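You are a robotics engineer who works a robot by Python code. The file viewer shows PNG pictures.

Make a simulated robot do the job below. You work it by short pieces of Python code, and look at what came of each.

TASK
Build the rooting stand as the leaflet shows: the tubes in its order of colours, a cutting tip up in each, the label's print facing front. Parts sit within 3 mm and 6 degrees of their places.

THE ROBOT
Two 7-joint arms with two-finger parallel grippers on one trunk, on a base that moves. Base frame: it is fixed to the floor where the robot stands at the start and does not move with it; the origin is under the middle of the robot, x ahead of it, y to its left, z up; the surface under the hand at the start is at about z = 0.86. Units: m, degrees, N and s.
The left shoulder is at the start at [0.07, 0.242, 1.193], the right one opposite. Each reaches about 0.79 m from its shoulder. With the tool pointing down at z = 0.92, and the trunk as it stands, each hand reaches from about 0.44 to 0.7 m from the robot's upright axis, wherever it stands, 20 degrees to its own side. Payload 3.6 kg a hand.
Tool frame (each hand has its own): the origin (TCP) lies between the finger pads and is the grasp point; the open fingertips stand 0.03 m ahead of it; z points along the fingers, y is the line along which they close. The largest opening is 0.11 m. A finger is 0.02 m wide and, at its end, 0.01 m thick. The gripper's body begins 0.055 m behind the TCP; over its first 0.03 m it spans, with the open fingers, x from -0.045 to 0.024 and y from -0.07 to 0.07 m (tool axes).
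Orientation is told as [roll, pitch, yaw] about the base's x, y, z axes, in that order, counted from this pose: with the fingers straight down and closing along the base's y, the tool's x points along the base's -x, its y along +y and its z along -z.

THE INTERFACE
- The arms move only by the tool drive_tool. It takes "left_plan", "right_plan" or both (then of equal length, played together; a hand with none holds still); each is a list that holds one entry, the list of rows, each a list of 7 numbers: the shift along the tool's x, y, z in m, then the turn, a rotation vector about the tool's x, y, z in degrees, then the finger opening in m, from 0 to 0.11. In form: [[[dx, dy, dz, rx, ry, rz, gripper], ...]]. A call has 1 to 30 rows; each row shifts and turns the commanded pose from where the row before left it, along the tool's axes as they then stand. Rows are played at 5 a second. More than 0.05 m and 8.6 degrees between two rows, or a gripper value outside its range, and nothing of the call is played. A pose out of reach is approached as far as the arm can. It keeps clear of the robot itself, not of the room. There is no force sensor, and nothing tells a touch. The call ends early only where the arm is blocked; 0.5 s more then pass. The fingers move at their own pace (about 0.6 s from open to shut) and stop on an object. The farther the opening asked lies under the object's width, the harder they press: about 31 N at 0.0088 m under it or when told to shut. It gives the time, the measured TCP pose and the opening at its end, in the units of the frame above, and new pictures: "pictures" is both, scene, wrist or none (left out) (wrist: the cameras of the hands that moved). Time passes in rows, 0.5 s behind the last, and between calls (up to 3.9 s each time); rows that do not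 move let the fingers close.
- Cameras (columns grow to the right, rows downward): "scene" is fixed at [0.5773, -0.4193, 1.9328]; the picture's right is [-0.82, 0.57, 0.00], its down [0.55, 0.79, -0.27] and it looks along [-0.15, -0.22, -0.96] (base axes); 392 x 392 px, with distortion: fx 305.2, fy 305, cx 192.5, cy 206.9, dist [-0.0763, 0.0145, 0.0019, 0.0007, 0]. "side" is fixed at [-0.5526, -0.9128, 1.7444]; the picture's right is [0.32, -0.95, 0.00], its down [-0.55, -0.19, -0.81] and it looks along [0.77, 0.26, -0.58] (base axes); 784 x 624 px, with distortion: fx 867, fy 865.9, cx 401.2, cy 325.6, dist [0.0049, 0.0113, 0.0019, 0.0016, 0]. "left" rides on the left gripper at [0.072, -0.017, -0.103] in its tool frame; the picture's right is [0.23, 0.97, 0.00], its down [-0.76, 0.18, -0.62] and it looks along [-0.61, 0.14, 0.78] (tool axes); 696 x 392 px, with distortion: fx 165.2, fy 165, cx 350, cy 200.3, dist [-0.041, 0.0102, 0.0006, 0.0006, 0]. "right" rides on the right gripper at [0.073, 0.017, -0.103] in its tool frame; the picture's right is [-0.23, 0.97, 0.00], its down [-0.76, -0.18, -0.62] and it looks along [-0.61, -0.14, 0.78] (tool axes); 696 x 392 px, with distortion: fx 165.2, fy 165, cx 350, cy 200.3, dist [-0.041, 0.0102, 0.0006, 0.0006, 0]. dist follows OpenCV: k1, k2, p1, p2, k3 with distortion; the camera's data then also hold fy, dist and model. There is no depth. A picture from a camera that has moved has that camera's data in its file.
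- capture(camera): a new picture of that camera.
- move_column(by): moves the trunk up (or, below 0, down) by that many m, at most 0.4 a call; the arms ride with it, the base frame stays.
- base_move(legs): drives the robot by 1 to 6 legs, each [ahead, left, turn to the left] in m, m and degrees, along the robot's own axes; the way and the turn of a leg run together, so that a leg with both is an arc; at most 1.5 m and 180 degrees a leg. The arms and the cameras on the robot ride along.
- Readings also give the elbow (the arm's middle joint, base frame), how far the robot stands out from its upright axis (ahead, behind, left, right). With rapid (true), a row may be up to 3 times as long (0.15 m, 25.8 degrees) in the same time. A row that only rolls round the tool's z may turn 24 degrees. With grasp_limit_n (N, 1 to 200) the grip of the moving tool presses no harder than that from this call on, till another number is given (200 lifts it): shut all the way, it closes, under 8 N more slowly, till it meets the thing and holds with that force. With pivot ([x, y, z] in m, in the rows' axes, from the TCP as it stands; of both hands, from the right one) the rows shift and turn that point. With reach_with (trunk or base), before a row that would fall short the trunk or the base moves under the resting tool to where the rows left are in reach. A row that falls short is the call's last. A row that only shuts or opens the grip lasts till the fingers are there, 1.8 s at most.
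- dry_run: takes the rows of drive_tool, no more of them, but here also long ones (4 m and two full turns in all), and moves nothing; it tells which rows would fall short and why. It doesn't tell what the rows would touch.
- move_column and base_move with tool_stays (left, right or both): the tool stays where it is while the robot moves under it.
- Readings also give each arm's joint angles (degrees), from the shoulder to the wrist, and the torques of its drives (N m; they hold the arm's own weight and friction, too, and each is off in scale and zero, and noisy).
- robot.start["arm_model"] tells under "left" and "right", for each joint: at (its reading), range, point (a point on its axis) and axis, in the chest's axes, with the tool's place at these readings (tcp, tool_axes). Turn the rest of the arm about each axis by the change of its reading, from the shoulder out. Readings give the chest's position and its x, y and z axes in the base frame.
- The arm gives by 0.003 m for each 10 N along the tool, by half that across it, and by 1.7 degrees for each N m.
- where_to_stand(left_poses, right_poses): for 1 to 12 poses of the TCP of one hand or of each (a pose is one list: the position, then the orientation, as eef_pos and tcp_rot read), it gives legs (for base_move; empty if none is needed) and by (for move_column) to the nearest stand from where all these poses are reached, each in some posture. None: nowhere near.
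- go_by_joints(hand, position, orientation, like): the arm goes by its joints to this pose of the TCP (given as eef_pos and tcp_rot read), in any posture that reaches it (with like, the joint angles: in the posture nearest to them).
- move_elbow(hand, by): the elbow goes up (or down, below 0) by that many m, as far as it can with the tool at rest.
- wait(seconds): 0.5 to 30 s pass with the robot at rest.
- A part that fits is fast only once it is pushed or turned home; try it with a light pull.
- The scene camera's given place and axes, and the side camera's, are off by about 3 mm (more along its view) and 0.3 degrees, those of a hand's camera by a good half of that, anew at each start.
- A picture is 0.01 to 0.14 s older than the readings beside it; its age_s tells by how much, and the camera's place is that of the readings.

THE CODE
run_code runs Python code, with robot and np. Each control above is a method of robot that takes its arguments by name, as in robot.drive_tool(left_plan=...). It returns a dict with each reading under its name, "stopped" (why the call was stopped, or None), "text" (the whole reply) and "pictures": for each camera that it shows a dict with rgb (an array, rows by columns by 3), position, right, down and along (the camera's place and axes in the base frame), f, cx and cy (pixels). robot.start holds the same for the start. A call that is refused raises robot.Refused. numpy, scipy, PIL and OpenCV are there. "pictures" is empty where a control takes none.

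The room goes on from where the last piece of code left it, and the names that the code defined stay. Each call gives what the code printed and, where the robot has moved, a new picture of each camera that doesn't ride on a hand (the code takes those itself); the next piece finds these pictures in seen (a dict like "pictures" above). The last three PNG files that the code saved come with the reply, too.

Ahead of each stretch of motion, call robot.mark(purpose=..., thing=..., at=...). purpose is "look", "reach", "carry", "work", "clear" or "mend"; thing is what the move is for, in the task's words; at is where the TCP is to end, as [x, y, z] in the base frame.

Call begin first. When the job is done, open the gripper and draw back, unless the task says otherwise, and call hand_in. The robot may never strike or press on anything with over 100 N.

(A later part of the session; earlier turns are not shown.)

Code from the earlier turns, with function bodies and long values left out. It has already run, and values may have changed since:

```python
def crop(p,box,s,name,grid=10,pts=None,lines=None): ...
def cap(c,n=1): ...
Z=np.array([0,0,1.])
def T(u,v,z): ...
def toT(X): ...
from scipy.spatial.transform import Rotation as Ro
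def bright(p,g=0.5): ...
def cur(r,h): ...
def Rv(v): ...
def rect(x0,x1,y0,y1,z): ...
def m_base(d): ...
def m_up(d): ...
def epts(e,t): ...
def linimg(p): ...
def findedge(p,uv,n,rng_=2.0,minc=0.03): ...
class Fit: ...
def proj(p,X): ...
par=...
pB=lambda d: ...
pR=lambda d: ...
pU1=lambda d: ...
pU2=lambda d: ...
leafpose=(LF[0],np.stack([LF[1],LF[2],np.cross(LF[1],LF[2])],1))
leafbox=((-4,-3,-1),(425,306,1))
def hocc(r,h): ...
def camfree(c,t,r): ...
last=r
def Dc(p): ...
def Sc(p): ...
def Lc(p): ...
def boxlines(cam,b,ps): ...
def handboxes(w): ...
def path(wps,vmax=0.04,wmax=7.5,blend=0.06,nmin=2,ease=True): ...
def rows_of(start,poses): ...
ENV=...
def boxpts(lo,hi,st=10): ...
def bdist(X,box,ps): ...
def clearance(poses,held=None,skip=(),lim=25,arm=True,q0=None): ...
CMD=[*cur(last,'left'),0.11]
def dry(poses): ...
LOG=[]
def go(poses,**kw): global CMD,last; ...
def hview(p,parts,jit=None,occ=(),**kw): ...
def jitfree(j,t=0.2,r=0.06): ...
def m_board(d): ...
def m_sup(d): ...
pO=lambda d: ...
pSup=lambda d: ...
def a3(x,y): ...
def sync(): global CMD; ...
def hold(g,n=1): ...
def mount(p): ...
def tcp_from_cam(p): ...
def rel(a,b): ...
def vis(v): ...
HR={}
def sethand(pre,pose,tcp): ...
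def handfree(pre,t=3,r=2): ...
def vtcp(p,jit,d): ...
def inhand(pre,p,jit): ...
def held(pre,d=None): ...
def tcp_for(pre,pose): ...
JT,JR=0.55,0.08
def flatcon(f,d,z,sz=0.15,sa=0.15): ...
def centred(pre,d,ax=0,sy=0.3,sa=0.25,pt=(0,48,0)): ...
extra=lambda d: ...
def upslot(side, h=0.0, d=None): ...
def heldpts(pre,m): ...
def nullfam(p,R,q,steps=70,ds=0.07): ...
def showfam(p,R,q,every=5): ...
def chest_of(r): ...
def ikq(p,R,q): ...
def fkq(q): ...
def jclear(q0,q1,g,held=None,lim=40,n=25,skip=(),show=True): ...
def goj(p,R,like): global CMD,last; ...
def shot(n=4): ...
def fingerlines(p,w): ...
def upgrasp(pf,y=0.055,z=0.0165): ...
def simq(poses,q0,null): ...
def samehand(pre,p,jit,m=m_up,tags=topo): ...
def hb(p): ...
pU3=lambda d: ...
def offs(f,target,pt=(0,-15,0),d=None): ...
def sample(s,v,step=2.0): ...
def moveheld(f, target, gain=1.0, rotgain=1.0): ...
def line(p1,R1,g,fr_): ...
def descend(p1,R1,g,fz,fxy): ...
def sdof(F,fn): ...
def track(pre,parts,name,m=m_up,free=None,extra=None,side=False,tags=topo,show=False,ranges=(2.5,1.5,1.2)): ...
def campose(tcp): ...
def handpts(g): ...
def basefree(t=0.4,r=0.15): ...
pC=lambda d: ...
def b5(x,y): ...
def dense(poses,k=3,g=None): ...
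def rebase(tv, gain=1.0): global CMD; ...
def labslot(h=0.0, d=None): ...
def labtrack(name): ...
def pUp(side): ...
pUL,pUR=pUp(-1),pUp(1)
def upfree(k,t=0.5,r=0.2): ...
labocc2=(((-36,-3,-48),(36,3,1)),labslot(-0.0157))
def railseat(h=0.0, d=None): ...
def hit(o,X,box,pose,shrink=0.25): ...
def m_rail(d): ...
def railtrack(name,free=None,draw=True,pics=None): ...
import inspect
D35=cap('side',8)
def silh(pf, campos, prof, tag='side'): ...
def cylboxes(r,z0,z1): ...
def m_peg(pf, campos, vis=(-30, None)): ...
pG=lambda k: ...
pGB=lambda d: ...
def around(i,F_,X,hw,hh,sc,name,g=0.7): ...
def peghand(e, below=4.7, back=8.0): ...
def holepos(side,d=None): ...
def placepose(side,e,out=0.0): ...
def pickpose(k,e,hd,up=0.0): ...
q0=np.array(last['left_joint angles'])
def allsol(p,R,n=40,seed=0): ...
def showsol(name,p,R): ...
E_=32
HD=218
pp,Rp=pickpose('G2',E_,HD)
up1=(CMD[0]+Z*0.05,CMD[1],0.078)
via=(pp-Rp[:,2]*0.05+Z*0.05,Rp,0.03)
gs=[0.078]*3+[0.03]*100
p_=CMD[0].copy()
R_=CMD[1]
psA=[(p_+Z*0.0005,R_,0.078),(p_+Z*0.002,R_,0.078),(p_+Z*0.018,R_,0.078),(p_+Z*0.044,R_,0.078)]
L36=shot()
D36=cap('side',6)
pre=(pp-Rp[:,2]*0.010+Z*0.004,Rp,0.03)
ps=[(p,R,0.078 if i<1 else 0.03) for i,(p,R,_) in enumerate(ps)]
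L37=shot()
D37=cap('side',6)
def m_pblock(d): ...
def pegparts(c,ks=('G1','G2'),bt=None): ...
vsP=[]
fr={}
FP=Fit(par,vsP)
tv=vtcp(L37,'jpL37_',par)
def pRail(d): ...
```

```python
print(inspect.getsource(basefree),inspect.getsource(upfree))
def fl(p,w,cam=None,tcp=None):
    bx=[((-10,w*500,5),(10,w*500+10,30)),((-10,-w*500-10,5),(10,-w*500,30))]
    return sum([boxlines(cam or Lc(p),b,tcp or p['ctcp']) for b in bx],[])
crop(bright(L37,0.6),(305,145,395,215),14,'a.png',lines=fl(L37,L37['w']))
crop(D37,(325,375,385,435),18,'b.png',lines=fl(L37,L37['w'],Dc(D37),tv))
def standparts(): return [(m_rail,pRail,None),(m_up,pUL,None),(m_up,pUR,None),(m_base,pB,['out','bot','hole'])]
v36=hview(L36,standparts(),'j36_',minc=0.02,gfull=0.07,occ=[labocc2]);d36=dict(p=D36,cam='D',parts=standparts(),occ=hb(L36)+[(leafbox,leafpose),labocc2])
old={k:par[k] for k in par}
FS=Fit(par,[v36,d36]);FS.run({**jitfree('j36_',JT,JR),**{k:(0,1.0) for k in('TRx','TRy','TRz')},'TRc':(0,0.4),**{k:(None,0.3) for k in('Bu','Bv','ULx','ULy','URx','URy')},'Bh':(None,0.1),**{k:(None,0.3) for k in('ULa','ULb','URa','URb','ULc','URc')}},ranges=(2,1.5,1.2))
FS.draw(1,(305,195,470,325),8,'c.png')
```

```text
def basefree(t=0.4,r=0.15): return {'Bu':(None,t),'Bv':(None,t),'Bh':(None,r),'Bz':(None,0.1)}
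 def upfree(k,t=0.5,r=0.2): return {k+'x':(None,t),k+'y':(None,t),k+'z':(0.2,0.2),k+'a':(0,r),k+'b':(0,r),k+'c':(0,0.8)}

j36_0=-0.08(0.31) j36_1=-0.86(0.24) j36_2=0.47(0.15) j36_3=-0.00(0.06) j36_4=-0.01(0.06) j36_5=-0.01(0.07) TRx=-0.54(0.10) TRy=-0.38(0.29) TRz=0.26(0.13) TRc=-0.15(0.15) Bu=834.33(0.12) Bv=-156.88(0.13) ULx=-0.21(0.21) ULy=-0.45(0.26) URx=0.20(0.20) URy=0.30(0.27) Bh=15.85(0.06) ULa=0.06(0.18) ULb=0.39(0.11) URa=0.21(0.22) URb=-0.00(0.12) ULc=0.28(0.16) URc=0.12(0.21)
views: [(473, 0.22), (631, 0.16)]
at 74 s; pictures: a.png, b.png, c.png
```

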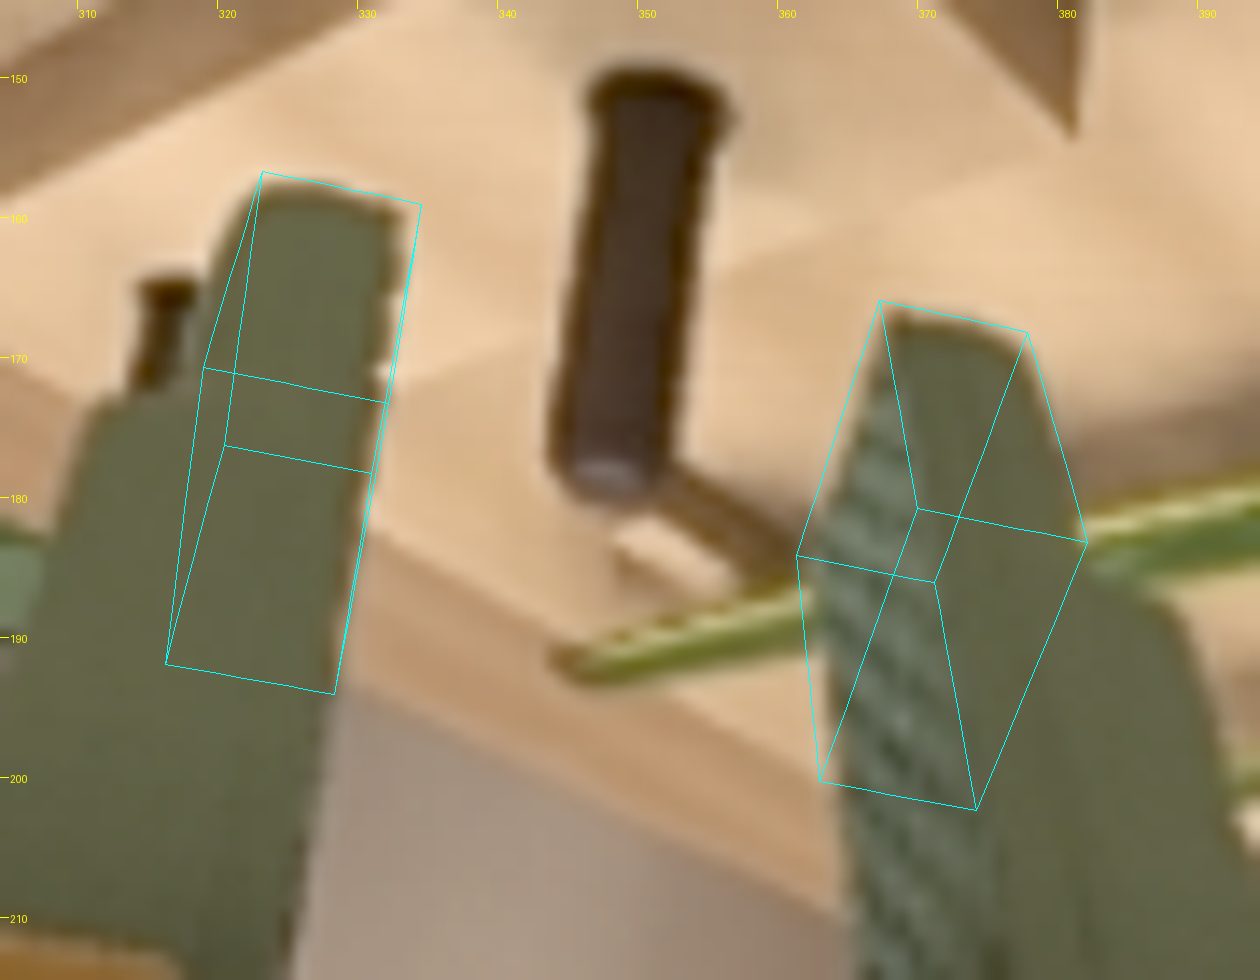

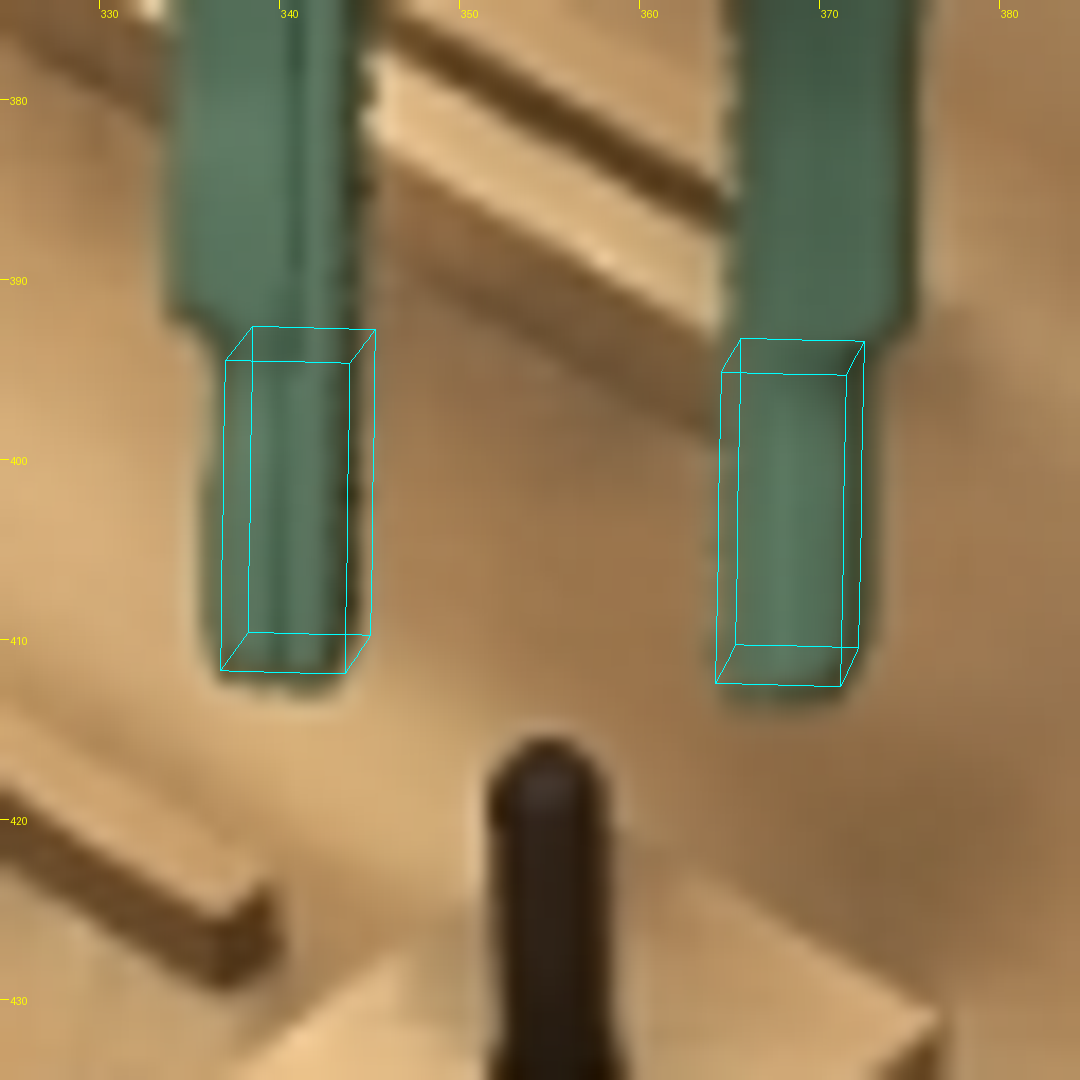

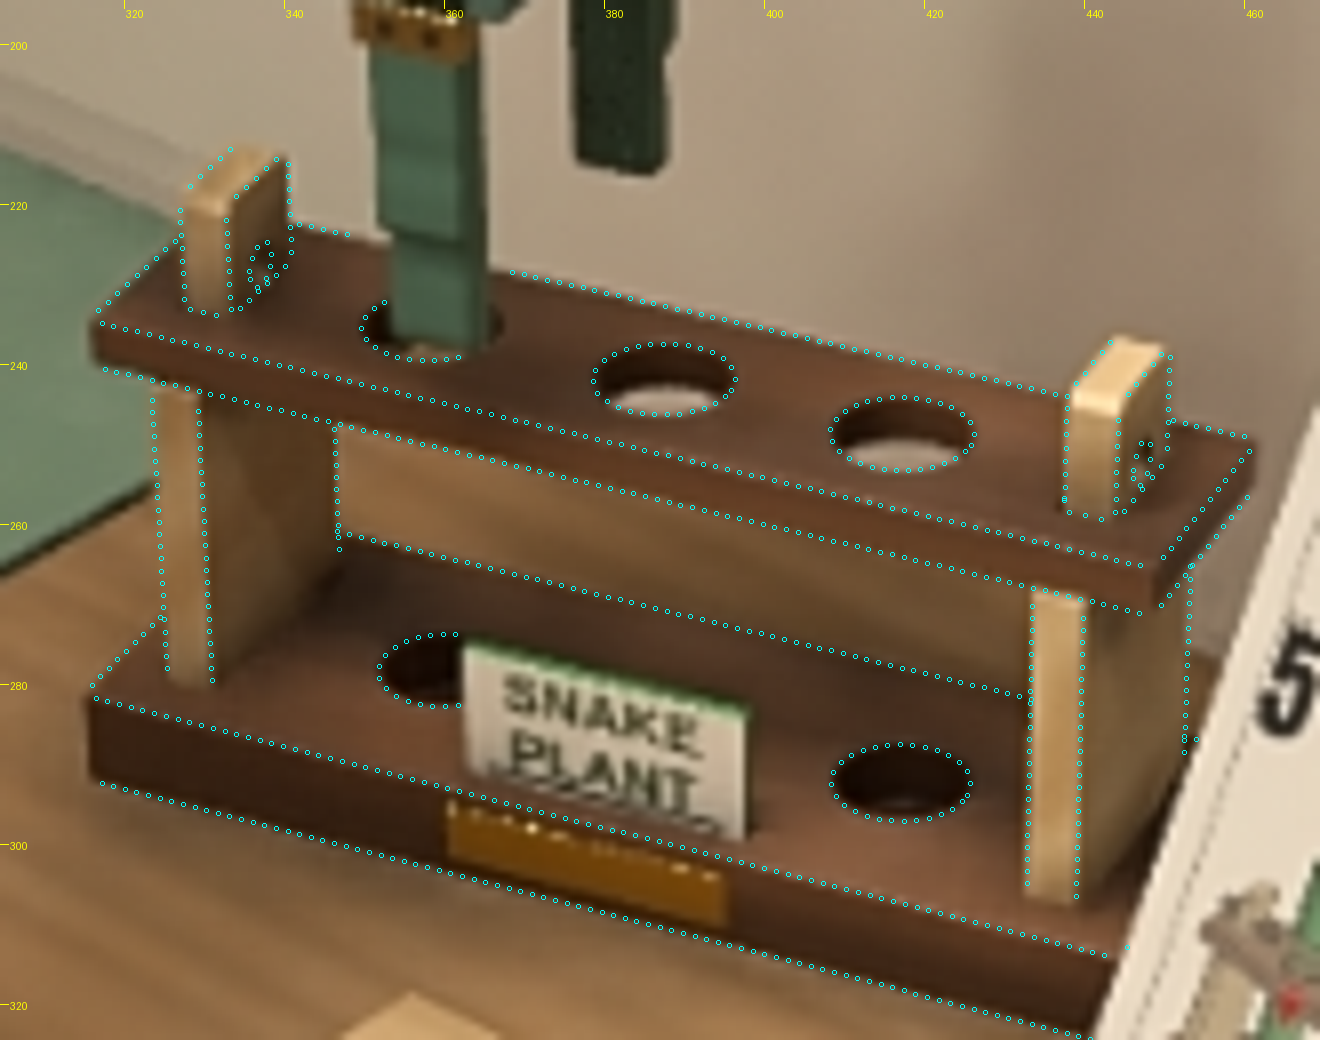

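```python
def m_fing(w):
    def m(d):
        E=[];tags=[];Bs=[]
        for s in(-1,1):
            y0=s*(w*500+d['fi']);y1=s*(w*500+d['fo'])
            E+=rect(d['fx0'],d['fx1'],min(y0,y1),max(y0,y1),d['fz'])+[('l',(x,y,d['fz']),(x,y,9)) for x in(d['fx0'],d['fx1']) for y in(y0,y1)]
            tags+=['tip']*4+['side']*4;Bs.append(((d['fx0'],min(y0,y1),-50),(d['fx1'],max(y0,y1),d['fz'])))
        return E,tags,Bs
    return m
par.update(fx0=-9.5,fx1=9.5,fz=31,fi=0.5,fo=10.5)
tv36=vtcp(L36,'j36_',par);tv37=vtcp(L37,'jpL37_',par)
VS=[dict(p=D36,cam='D',parts=[(m_fing(L36['w']),lambda d:tv36,None)]),dict(p=D37,cam='D',parts=[(m_fing(L37['w']),lambda d:tv37,None)]),
    dict(p=L37,cam='L',parts=[(m_fing(L37['w']),lambda d:L37['ctcp'],None)]),dict(p=L36,cam='L',parts=[(m_fing(L36['w']),lambda d:L36['ctcp'],None)])]
FF=Fit(par,VS);FF.run({k:(None,2) for k in('fx0','fx1','fz','fi','fo')},ranges=(2,1.5,1.2))
FF.draw(0,(340,195,400,250),18,'a.png',g=0.7);FF.draw(3,(270,140,420,215),9,'b.png',g=0.6);FF.draw(1,(325,375,385,435),14,'c.png')
```

```text
fx0=-9.36(0.16) fx1=9.47(0.10) fz=30.58(0.18) fi=0.62(0.05) fo=10.54(0.09)
views: [(30, 0.14), (40, 0.46), (48, 0.35), (44, 0.25)]
at 74 s; pictures: a.png, b.png, c.png
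```

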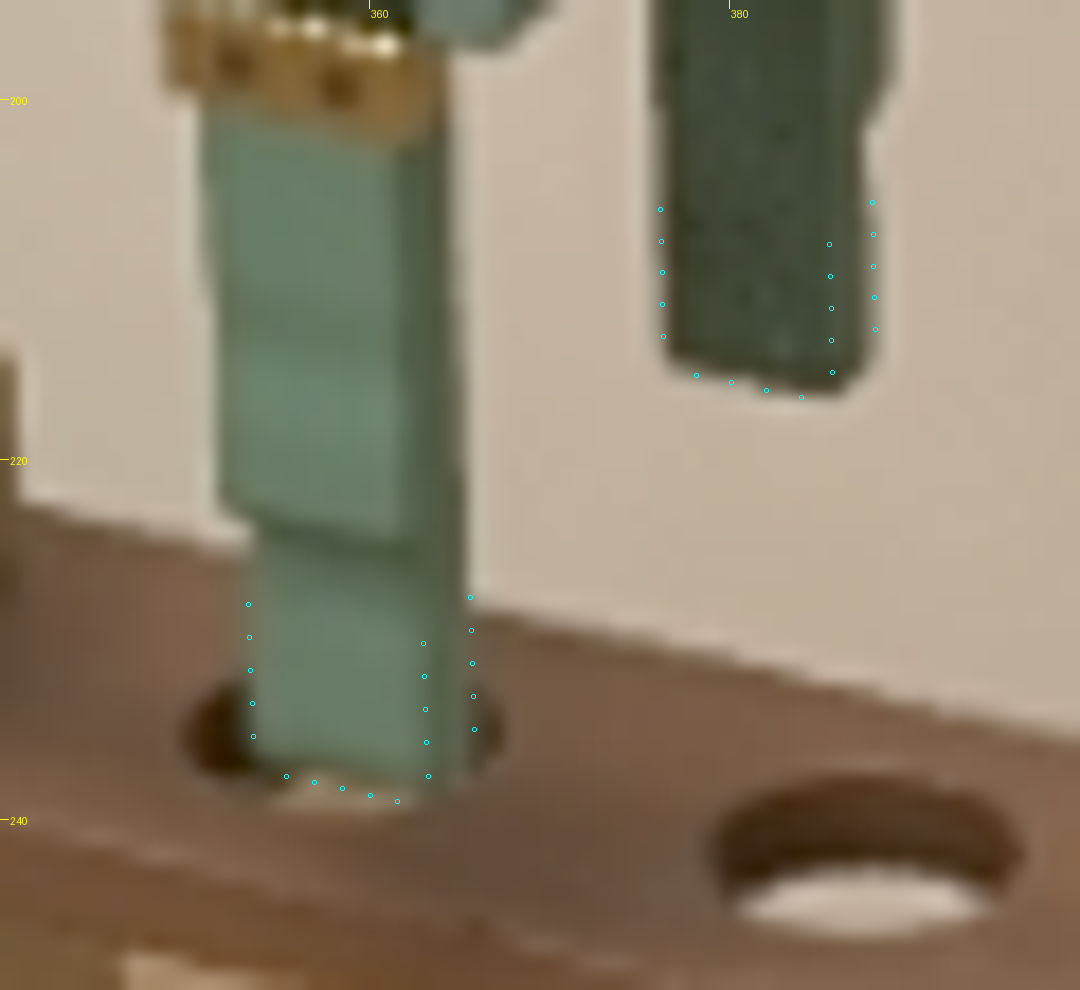

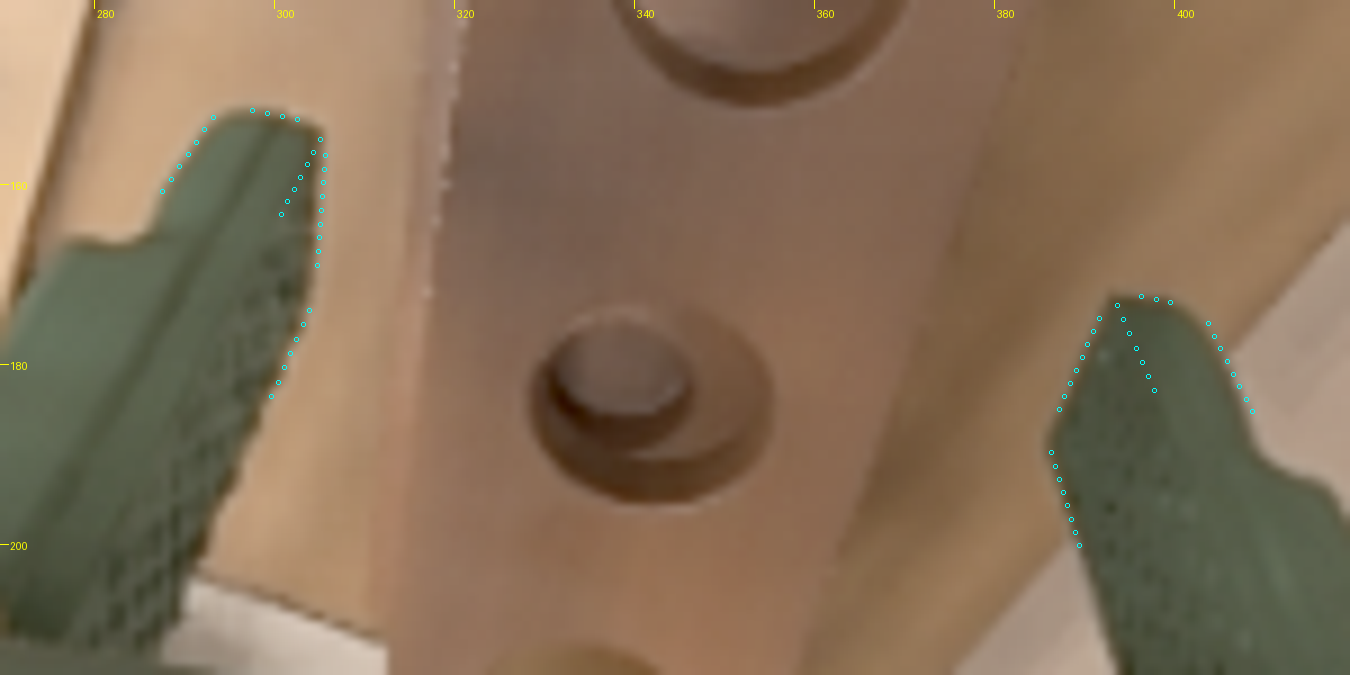

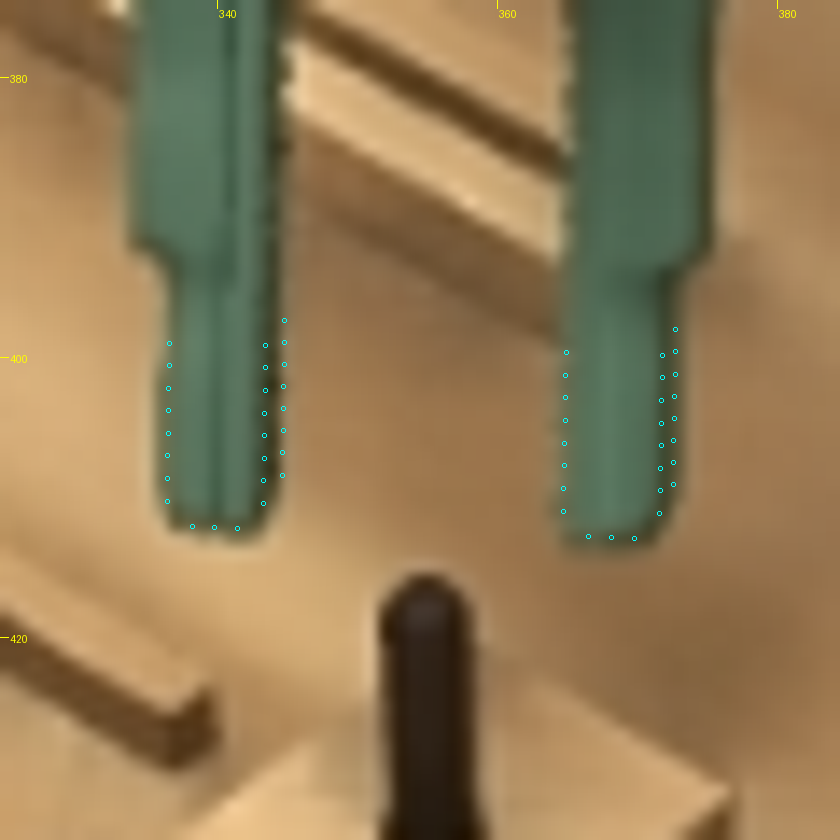

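```python
for r,c in LOG[-14:]:
    p,R=cur(r,'left');print('%.1f'%r['time_s'],(toT(c[0])*1e3).round(0),(toT(p-c[0])*1e3).round(1),toT(np.degrees(Ro.from_matrix(R@c[1].T).as_rotvec())).round(2),r['chest position'])
print(last['text'][:1500])
```

```text
54.5 [ 804. -167.  944.] [-0.2  1.  -4. ] [-0.33  0.08  0.32] [-0.0446, -0.2626, 1.1951]
55.6 [ 804. -167.  937.] [-0.2  1.9 -0.4] [-0.23  0.1   0.32] [-0.0445, -0.2626, 1.1951]
56.4 [ 803. -167.  927.] [ 0.   0.3 -1.4] [-0.33  0.08  0.32] [-0.0447, -0.2626, 1.1951]
57.0 [ 803. -167.  923.] [-1.8  1.3  0.8] [-0.15 -0.19  0.32] [-0.0445, -0.2623, 1.1952]
57.8 [ 803. -167.  924.] [-1.8  1.1 -1.4] [-0.15 -0.19  0.32] [-0.0446, -0.2626, 1.1951]
60.0 [ 679. -269.  940.] [-0.6 -2.1 -1.3] [0.   0.1  0.15] [-0.0456, -0.2626, 1.1965]
62.1 [ 679. -269.  900.] [ 0.2  2.9 -0.8] [-0.1   0.2   0.15] [-0.0456, -0.2626, 1.1965]
65.4 [ 826. -126. 1036.] [-1.3  5.2  2.6] [-0.28  0.27 -0.04] [-0.0462, -0.2625, 1.1971]
66.4 [ 827. -130. 1027.] [0.5 3.5 1.3] [-0.52  0.37 -0.14] [-0.0462, -0.2625, 1.1971]
67.1 [ 826. -130. 1026.] [ 0.5  4.2 -0.3] [-0.4   0.3  -0.14] [-0.0462, -0.2626, 1.1971]
68.1 [ 826. -130. 1019.] [ 2.7  4.1 -0.3] [0.01 0.32 0.36] [-0.0462, -0.2626, 1.1971]
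69.7 [ 825. -130.  984.] [1.  4.5 2. ] [ 0.04  0.03 -0.16] [-0.0464, -0.2626, 1.1972]
71.2 [ 825. -130. 1028.] [1.5 5.  2.8] [-0.05  0.   -0.16] [-0.0463, -0.2625, 1.1971]
74.5 [ 519. -373.  942.] [ 2.4  3.8 -0.6] [ 0.13 -0.03  0.05] [-0.0456, -0.2615, 1.1961]
time_s: 74.5
left_eef_pos: [0.3447, -0.5375, 0.9412]
left_tcp_rot: [-0.1, -31.9, -163.9]
left_width: 0.0297
left_joint angles: [-32.8, 90.0, 23.5, 116.3, 131.1, -68.3, -47.6]
left_joint torques: [4.98, 12.63, 9.05, 1.64, 0.4, 0.27, 0.05]
left_elbow: [0.5099, -0.2426, 1.1836]
right_eef_pos: [-0.4766, -0.5951, 1.2116]
right_tcp_rot: [-0.3, -0.1, -82.9]
right_width: 0.1102
right_joint angles: [25.9, 130.1, -9.7, 108.0, 163.9, -107.9, 42.3]
right_joint torques: [2.77, 11.5, 5.69, -2.43, -0.1, -0.02, -0.12]
right_elbow: [-0.5274, -0.3133, 1.39]
left joints allow a turn about the tool's z of: [120.0, -220.0]
trunk travel left (down, up): [-0.309, 0.454]
robot x, y, heading: [-0.0528, -0.2128, -82.8]
stands out: [0.426, 0.325, 0.616, 0.553]
chest position: [-0.0456, -0.2615, 1.1961]
chest axes: [[0.1243, -0.9823, -0.1398], [0.9921, 0.1255, -0.0001], [0.0176, -0.1387, 0.9902]]
at 74 s; pictures: none, as the robot has not moved
```

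```python
def peghand(e,below=4.7,back=8.5):
    e=np.radians(e);d=np.array([np.sin(e),0,np.cos(e)]);up=np.array([np.cos(e),0,-np.sin(e)])
    o=np.array([-9.6,0,30.3])+up*below-d*back
    z=-d;y=np.array([0,1.,0]);return o*1e-3,np.stack([np.cross(y,z),y,z],1)
CMD=[CMD[0]+T(1.7,4.05,0.55)*1e-3,CMD[1],CMD[2]]
pp,Rp=pickpose('G2',E_,HD)
go(line(pp,Rp,0.022,[0.45,0.85,1.0]))
def pegfit(name,k,ks):
    p=shot();d=cap('side',6);j=name+'_'
    v=hview(p,pegparts(Lc(p),ks),j,minc=0.04);F=Fit(par,[v]);F.run(jitfree(j,JT,JR),ranges=(2.5,1.5,1.2),show=True);tv=vtcp(p,j,par)
    o=tv[1].T@(pG(k)(par)[0]-tv[0])*1e3;e=np.radians(E_);c=o-np.array([-9.6,0,30.3])
    print('seen-cmd',(toT(tv[0]-CMD[0])*1e3).round(2),'peg top in tool',o.round(2),'below %.2f back %.2f'%(c@[np.cos(e),0,-np.sin(e)],-c@[np.sin(e),0,np.cos(e)]))
    around(0,F,pG(k)(par)[0]-Z*0.015,55,45,11,'a.png');uv=proj(Dc(d),pG(k)(par)[0][None])[0].astype(int);crop(d,(uv[0]-30,uv[1]-30,uv[0]+30,uv[1]+30),15,'b.png',lines=fl(p,p['w'],Dc(d),tv))
    return p,d,tv
L38,D38,tv=pegfit('j38','G2',('G1','G2'))
```

```text
t=75.6 stopped: None | tcpT [ 513.5 -375.9  931.6] err [-0.7  0.6  2.4] [ 0.13 -0.03  0.05] w 0.0219 q [-35.6, 94.6, 21.7, 116.5, 130.7, -60.6, -50.5] tq [5.18, 11.51, 8.61, 1.22, 0.39, 0.2, 0.08] el [ 0.57 -0.05  1.2 ] chest z 1.1961
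j38_0=0.50(0.20) j38_1=0.15(0.22) j38_2=-0.23(0.26) j38_3=-0.02(0.07) j38_4=0.04(0.07) j38_5=0.00(0.07)
views: [(157, 0.1)]
seen-cmd [-1.92 -0.9   1.92] peg top in tool [-7.33  0.47 21.14] below 6.78 back 6.56
at 76 s; pictures: scene, side, a.png, b.png
```

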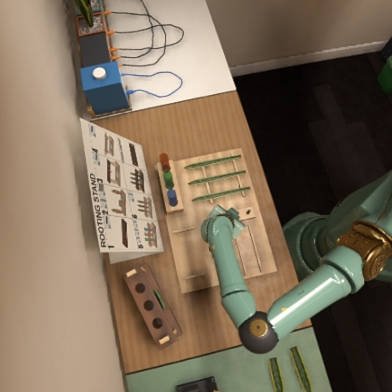

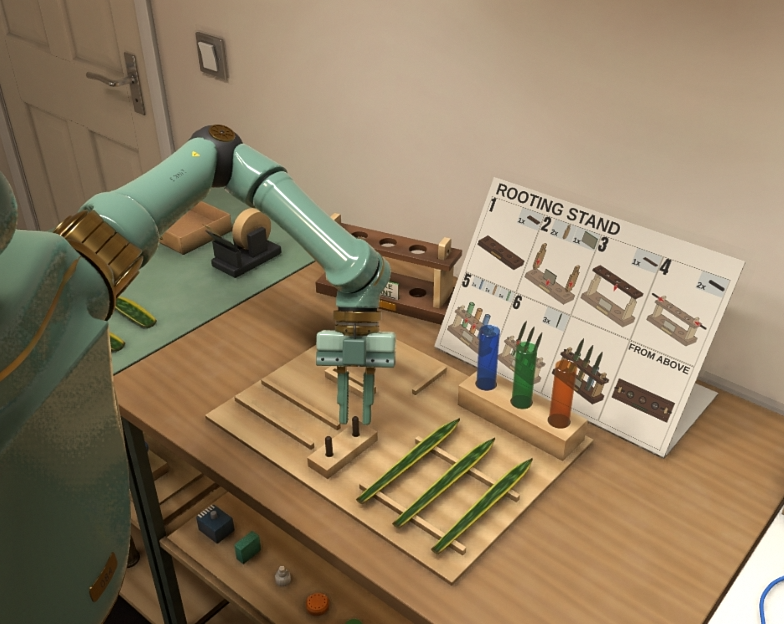

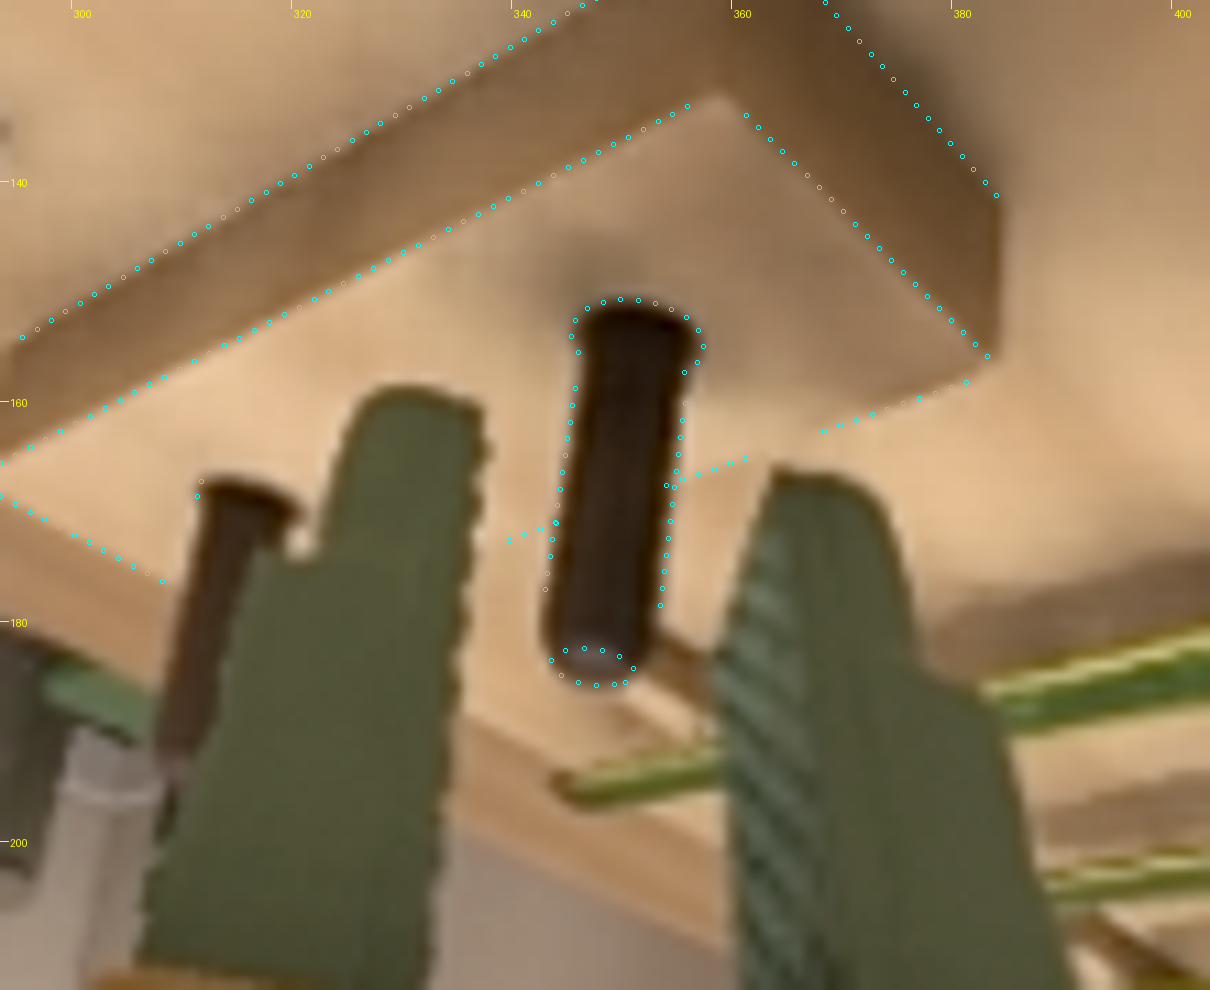

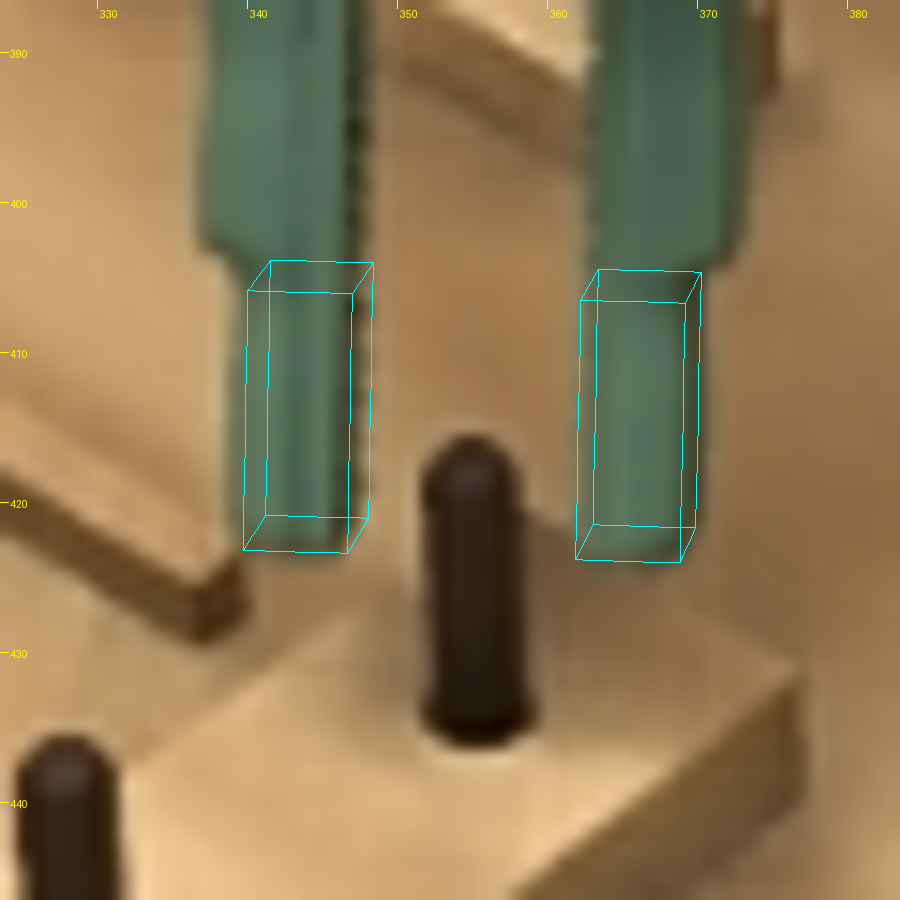

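```python
rebase((tv[0],CMD[1]),0.9)
go(line(pp,Rp,0.018,[1.0]))
L39,D39,tv=pegfit('j39','G2',('G1','G2'))
```

```text
t=76.2 stopped: None | tcpT [ 515.1 -374.7  927.9] err [ 0.9  1.7 -1.3] [ 0.13 -0.03  0.05] w 0.0179 q [-35.8, 94.4, 21.5, 116.2, 130.7, -60.6, -51.2] tq [4.96, 11.83, 8.62, 1.41, 0.39, 0.32, 0.07] el [ 0.57 -0.05  1.2 ] chest z 1.1961
j39_0=0.54(0.20) j39_1=0.08(0.22) j39_2=-0.28(0.26) j39_3=0.00(0.07) j39_4=0.03(0.07) j39_5=0.00(0.06)
views: [(162, 0.11)]
seen-cmd [-0.12  0.83 -0.47] peg top in tool [-10.7    0.64  20.44] below 4.29 back 8.95
at 76 s; pictures: scene, side, a.png, b.png
```

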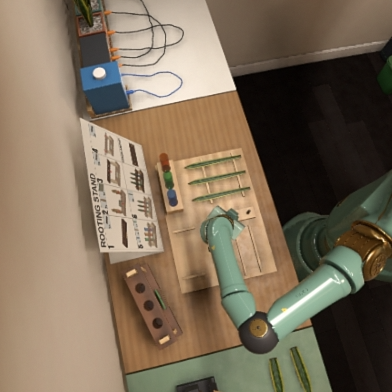

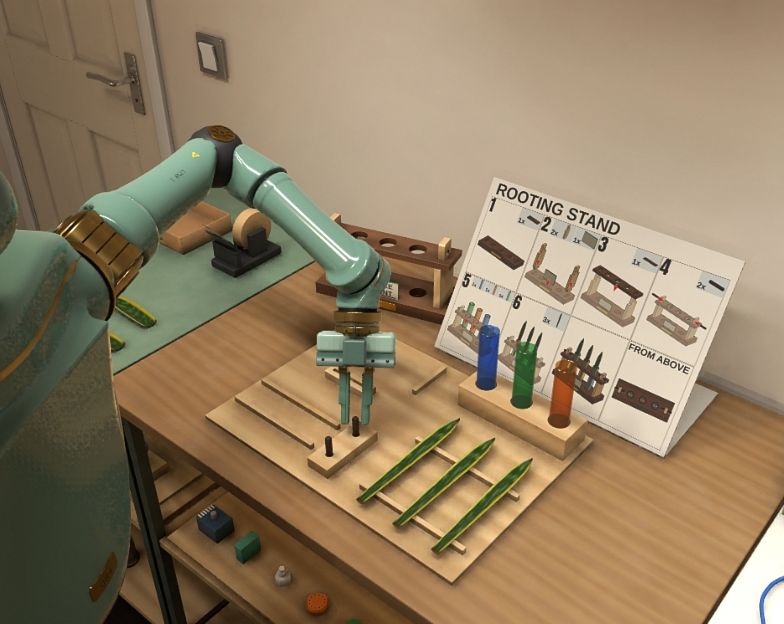

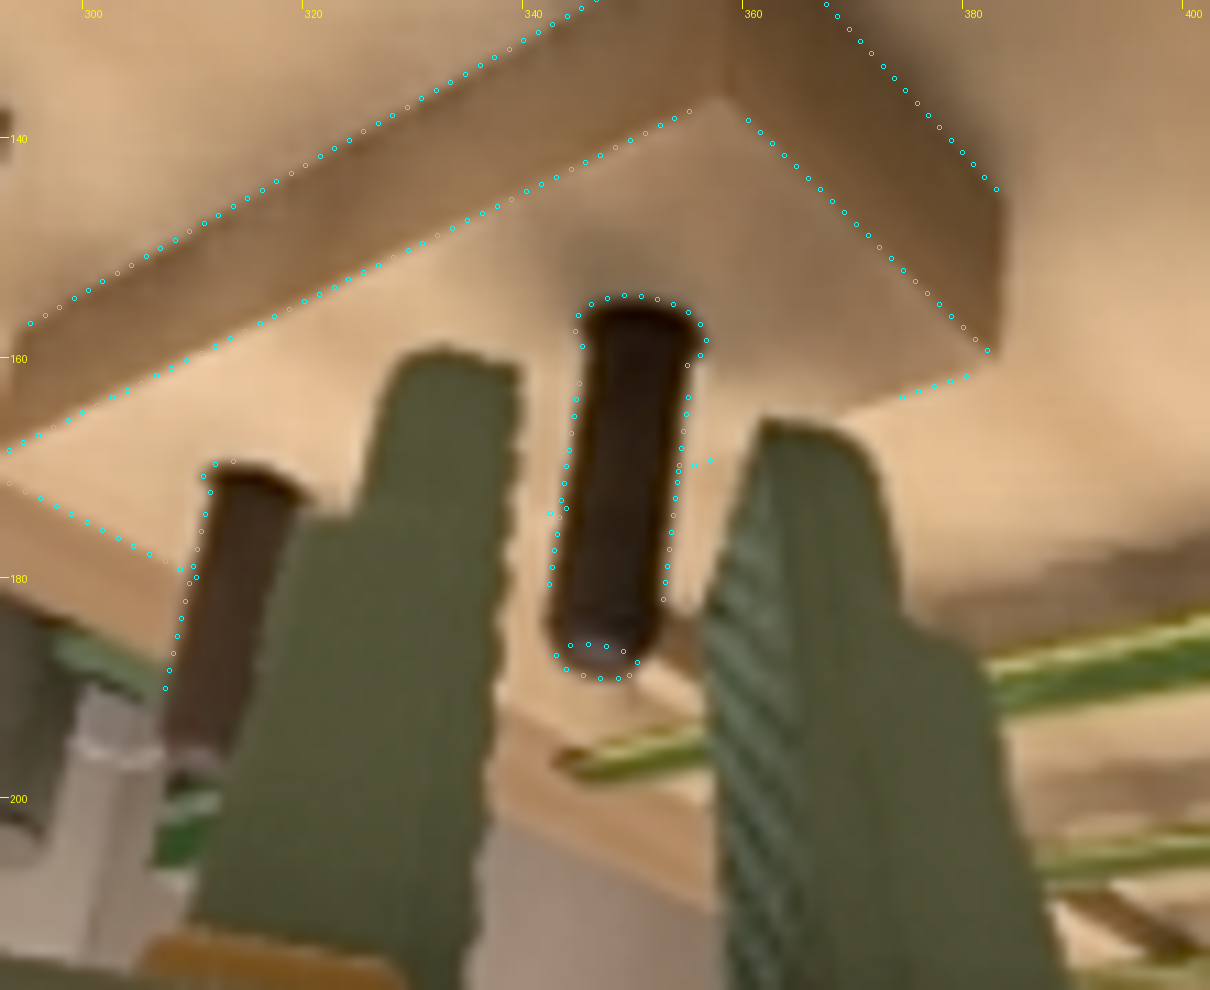

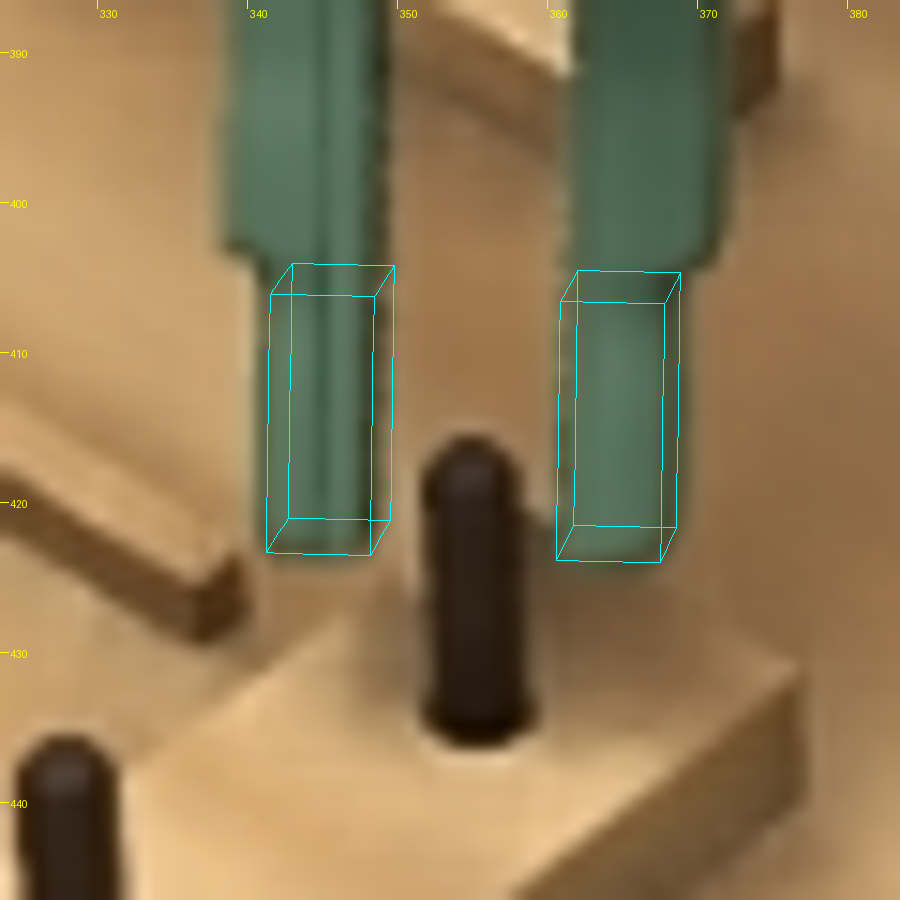

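```python
go([(CMD[0],CMD[1],0.0)])
L40=shot();D40=cap('side',6)
crop(bright(L40,0.6),(300,130,400,215),12,'a.png');crop(D40,(325,385,385,445),15,'b.png')
```

```text
t=76.8 stopped: None | tcpT [ 514.9 -375.4  929.9] err [0.7 1.  0.7] [ 0.13 -0.03  0.05] w 0.0086 q [-35.8, 94.4, 21.6, 116.1, 130.8, -60.7, -51.1] tq [4.81, 12.83, 8.51, 1.18, 0.47, 0.35, 0.02] el [ 0.57 -0.05  1.2 ] chest z 1.1961
at 77 s; pictures: scene, side, a.png, b.png
```

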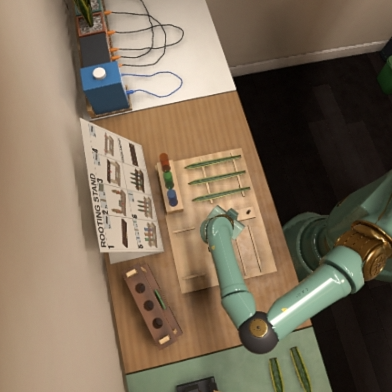

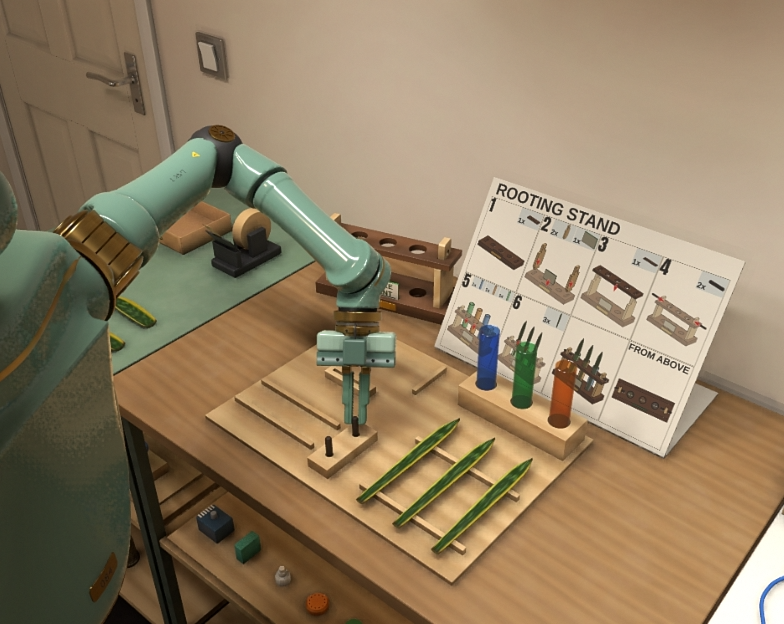

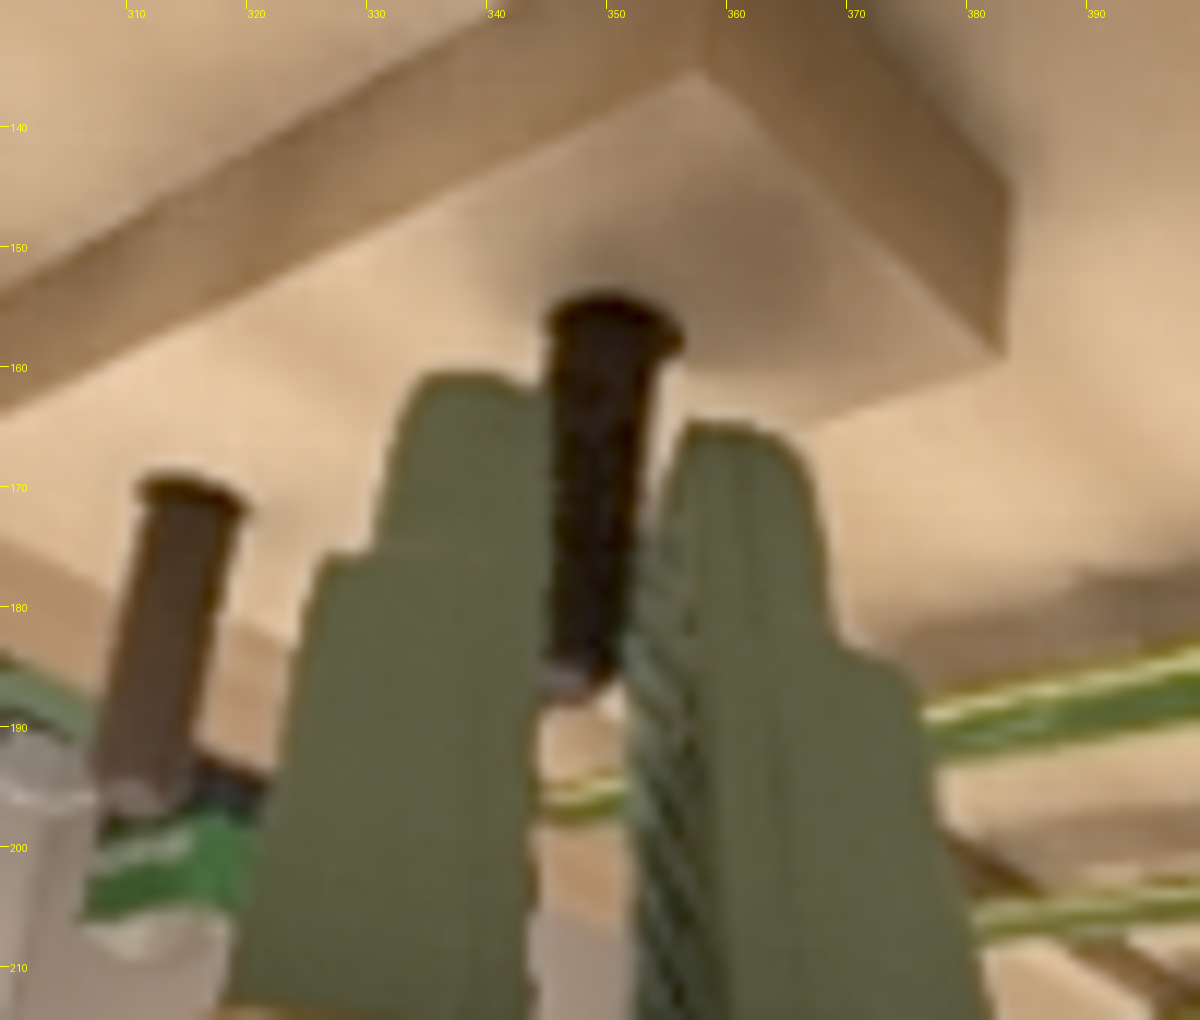

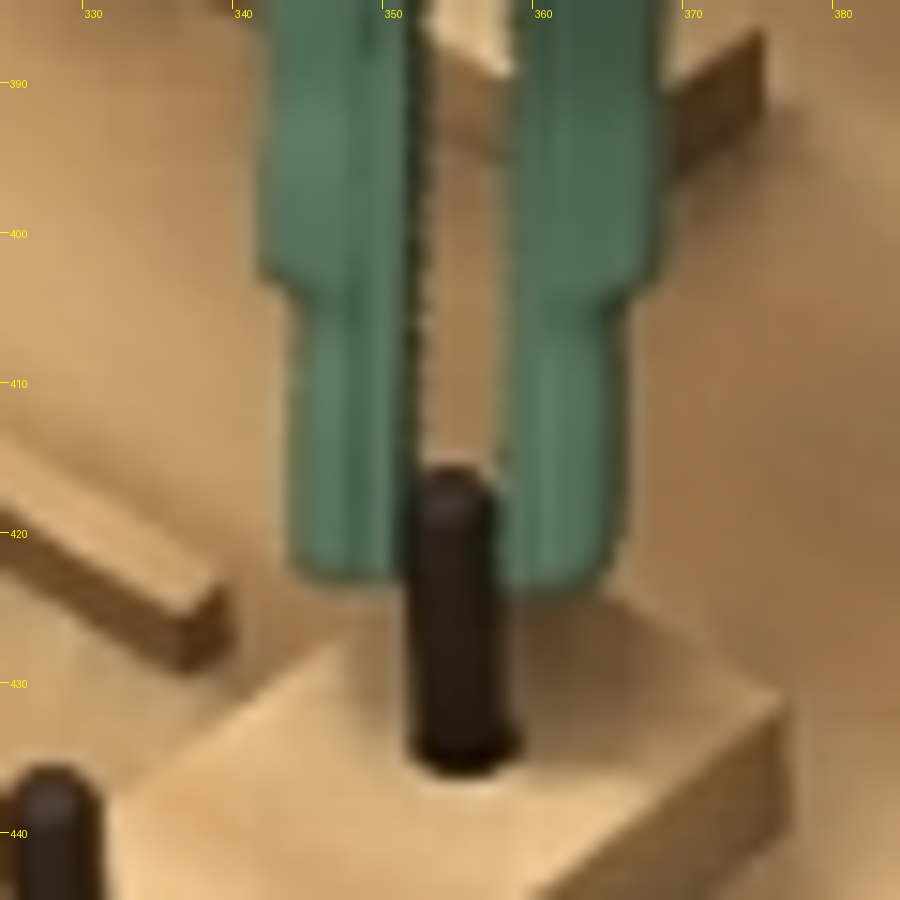

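```python
o_,Rh_=peghand(E_,4.3,8.9);HR['HG']=Rh_;par.update(HGx=o_[0]*1e3,HGy=0.,HGz=o_[2]*1e3,HGa=0.,HGb=0.,HGc=0.)
pegpts=lambda:(np.concatenate([boxpts((-5,-5,-50),(5,5,0))])@held('HG')[1].T+held('HG')[0]*1e3)
q0=np.array(last['left_joint angles'])
pl_=CMD[0]+Z*0.06;qa,_=ikq(pl_,CMD[1],q0);print(qa.round())
p,R=placepose(-1,E_,0.055);p=p+Z*0.015
for like in([-35,58,87,45,140,-120,135],[-25,58,92,42,132,-130,140]):
    qb,e=ikq(p,R,np.array(like,float));print(qb.round(),e);jclear(qa,qb,0.009,held=pegpts(),lim=45)
    print([toT(fkq(qa+(qb-qa)*s)[1][:,2]).round(2) for s in np.linspace(0,1,7)])
print([(round(b[0]['time_s']-a[0]['time_s'],1)) for a,b in zip(LOG[:-1],LOG[1:])])
```

```text
[-24.  89.  24. 119. 135. -77. -38.]
[ -36.   59.   91.   42.  146. -124.  137.] 1.1066840482537145e-05
near {('fing', 'pegs'): (40.9, 0), ('held', 'pegs'): (9.5, 0), ('held', 'pblock'): (41.5, 0), ('body', 'upLt'): (41.6, 17), ('held', 'rail'): (17.5, 24), ('fing', 'upLt'): (5.5, 21), ('fing', 'rail'): (28.7, 22), ('held', 'upLt'): (-0.1, 22), ('held', 'upL'): (33.4, 23)}
[[ 0.514 -0.376  0.989]
 [ 0.607 -0.37   1.018]
 [ 0.691 -0.328  1.045]
 [ 0.756 -0.256  1.06 ]
 [ 0.795 -0.162  1.061]
 [ 0.802 -0.061  1.044]
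 [ 0.779  0.035  1.014]]
[array([-0.42, -0.33, -0.85]), array([-0.3 , -0.46, -0.83]), array([-0.19, -0.57, -0.8 ]), array([-0.08, -0.65, -0.75]), array([ 0.02, -0.72, -0.69]), array([ 0.13, -0.78, -0.62]), array([ 0.23, -0.82, -0.53])]
[ -27.   59.   96.   42.  138. -132.  143.] 9.468230924511631e-06
near {('fing', 'pegs'): (40.9, 0), ('held', 'pegs'): (9.5, 0), ('held', 'pblock'): (41.5, 0), ('fing', 'upLt'): (20.1, 21), ('held', 'upLt'): (3.5, 23), ('held', 'rail'): (17.5, 24), ('fing', 'rail'): (39.2, 22), ('held', 'upL'): (36.2, 24)}
[[ 0.514 -0.376  0.989]
 [ 0.614 -0.371  1.03 ]
 [ 0.703 -0.326  1.068]
 [ 0.769 -0.248  1.091]
 [ 0.805 -0.149  1.09 ]
 [ 0.808 -0.049  1.063]
 [ 0.779  0.035  1.014]]
[array([-0.42, -0.33, -0.85]), array([-0.27, -0.47, -0.84]), array([-0.12, -0.57, -0.81]), array([-0.  , -0.65, -0.76]), array([ 0.09, -0.71, -0.7 ]), array([ 0.17, -0.76, -0.62]), array([ 0.23, -0.82, -0.53])]
[1.4, 0.9, 1.4, 3.3, 2.6, 1.2, 4.3, 1.3, 0.9, 1.1, 0.8, 0.6, 1.0, 4.3, 2.3, 4.6, 0.8, 1.1, 0.9, 0.8, 3.4, 1.2, 0.9, 3.1, 0.8, 1.1, 0.8, 0.6, 0.8, 2.2, 2.1, 3.3, 1.0, 0.7, 1.0, 1.6, 1.5, 3.3, 1.1, 0.6, 0.6]
at 77 s; pictures: none, as the robot has not moved
```

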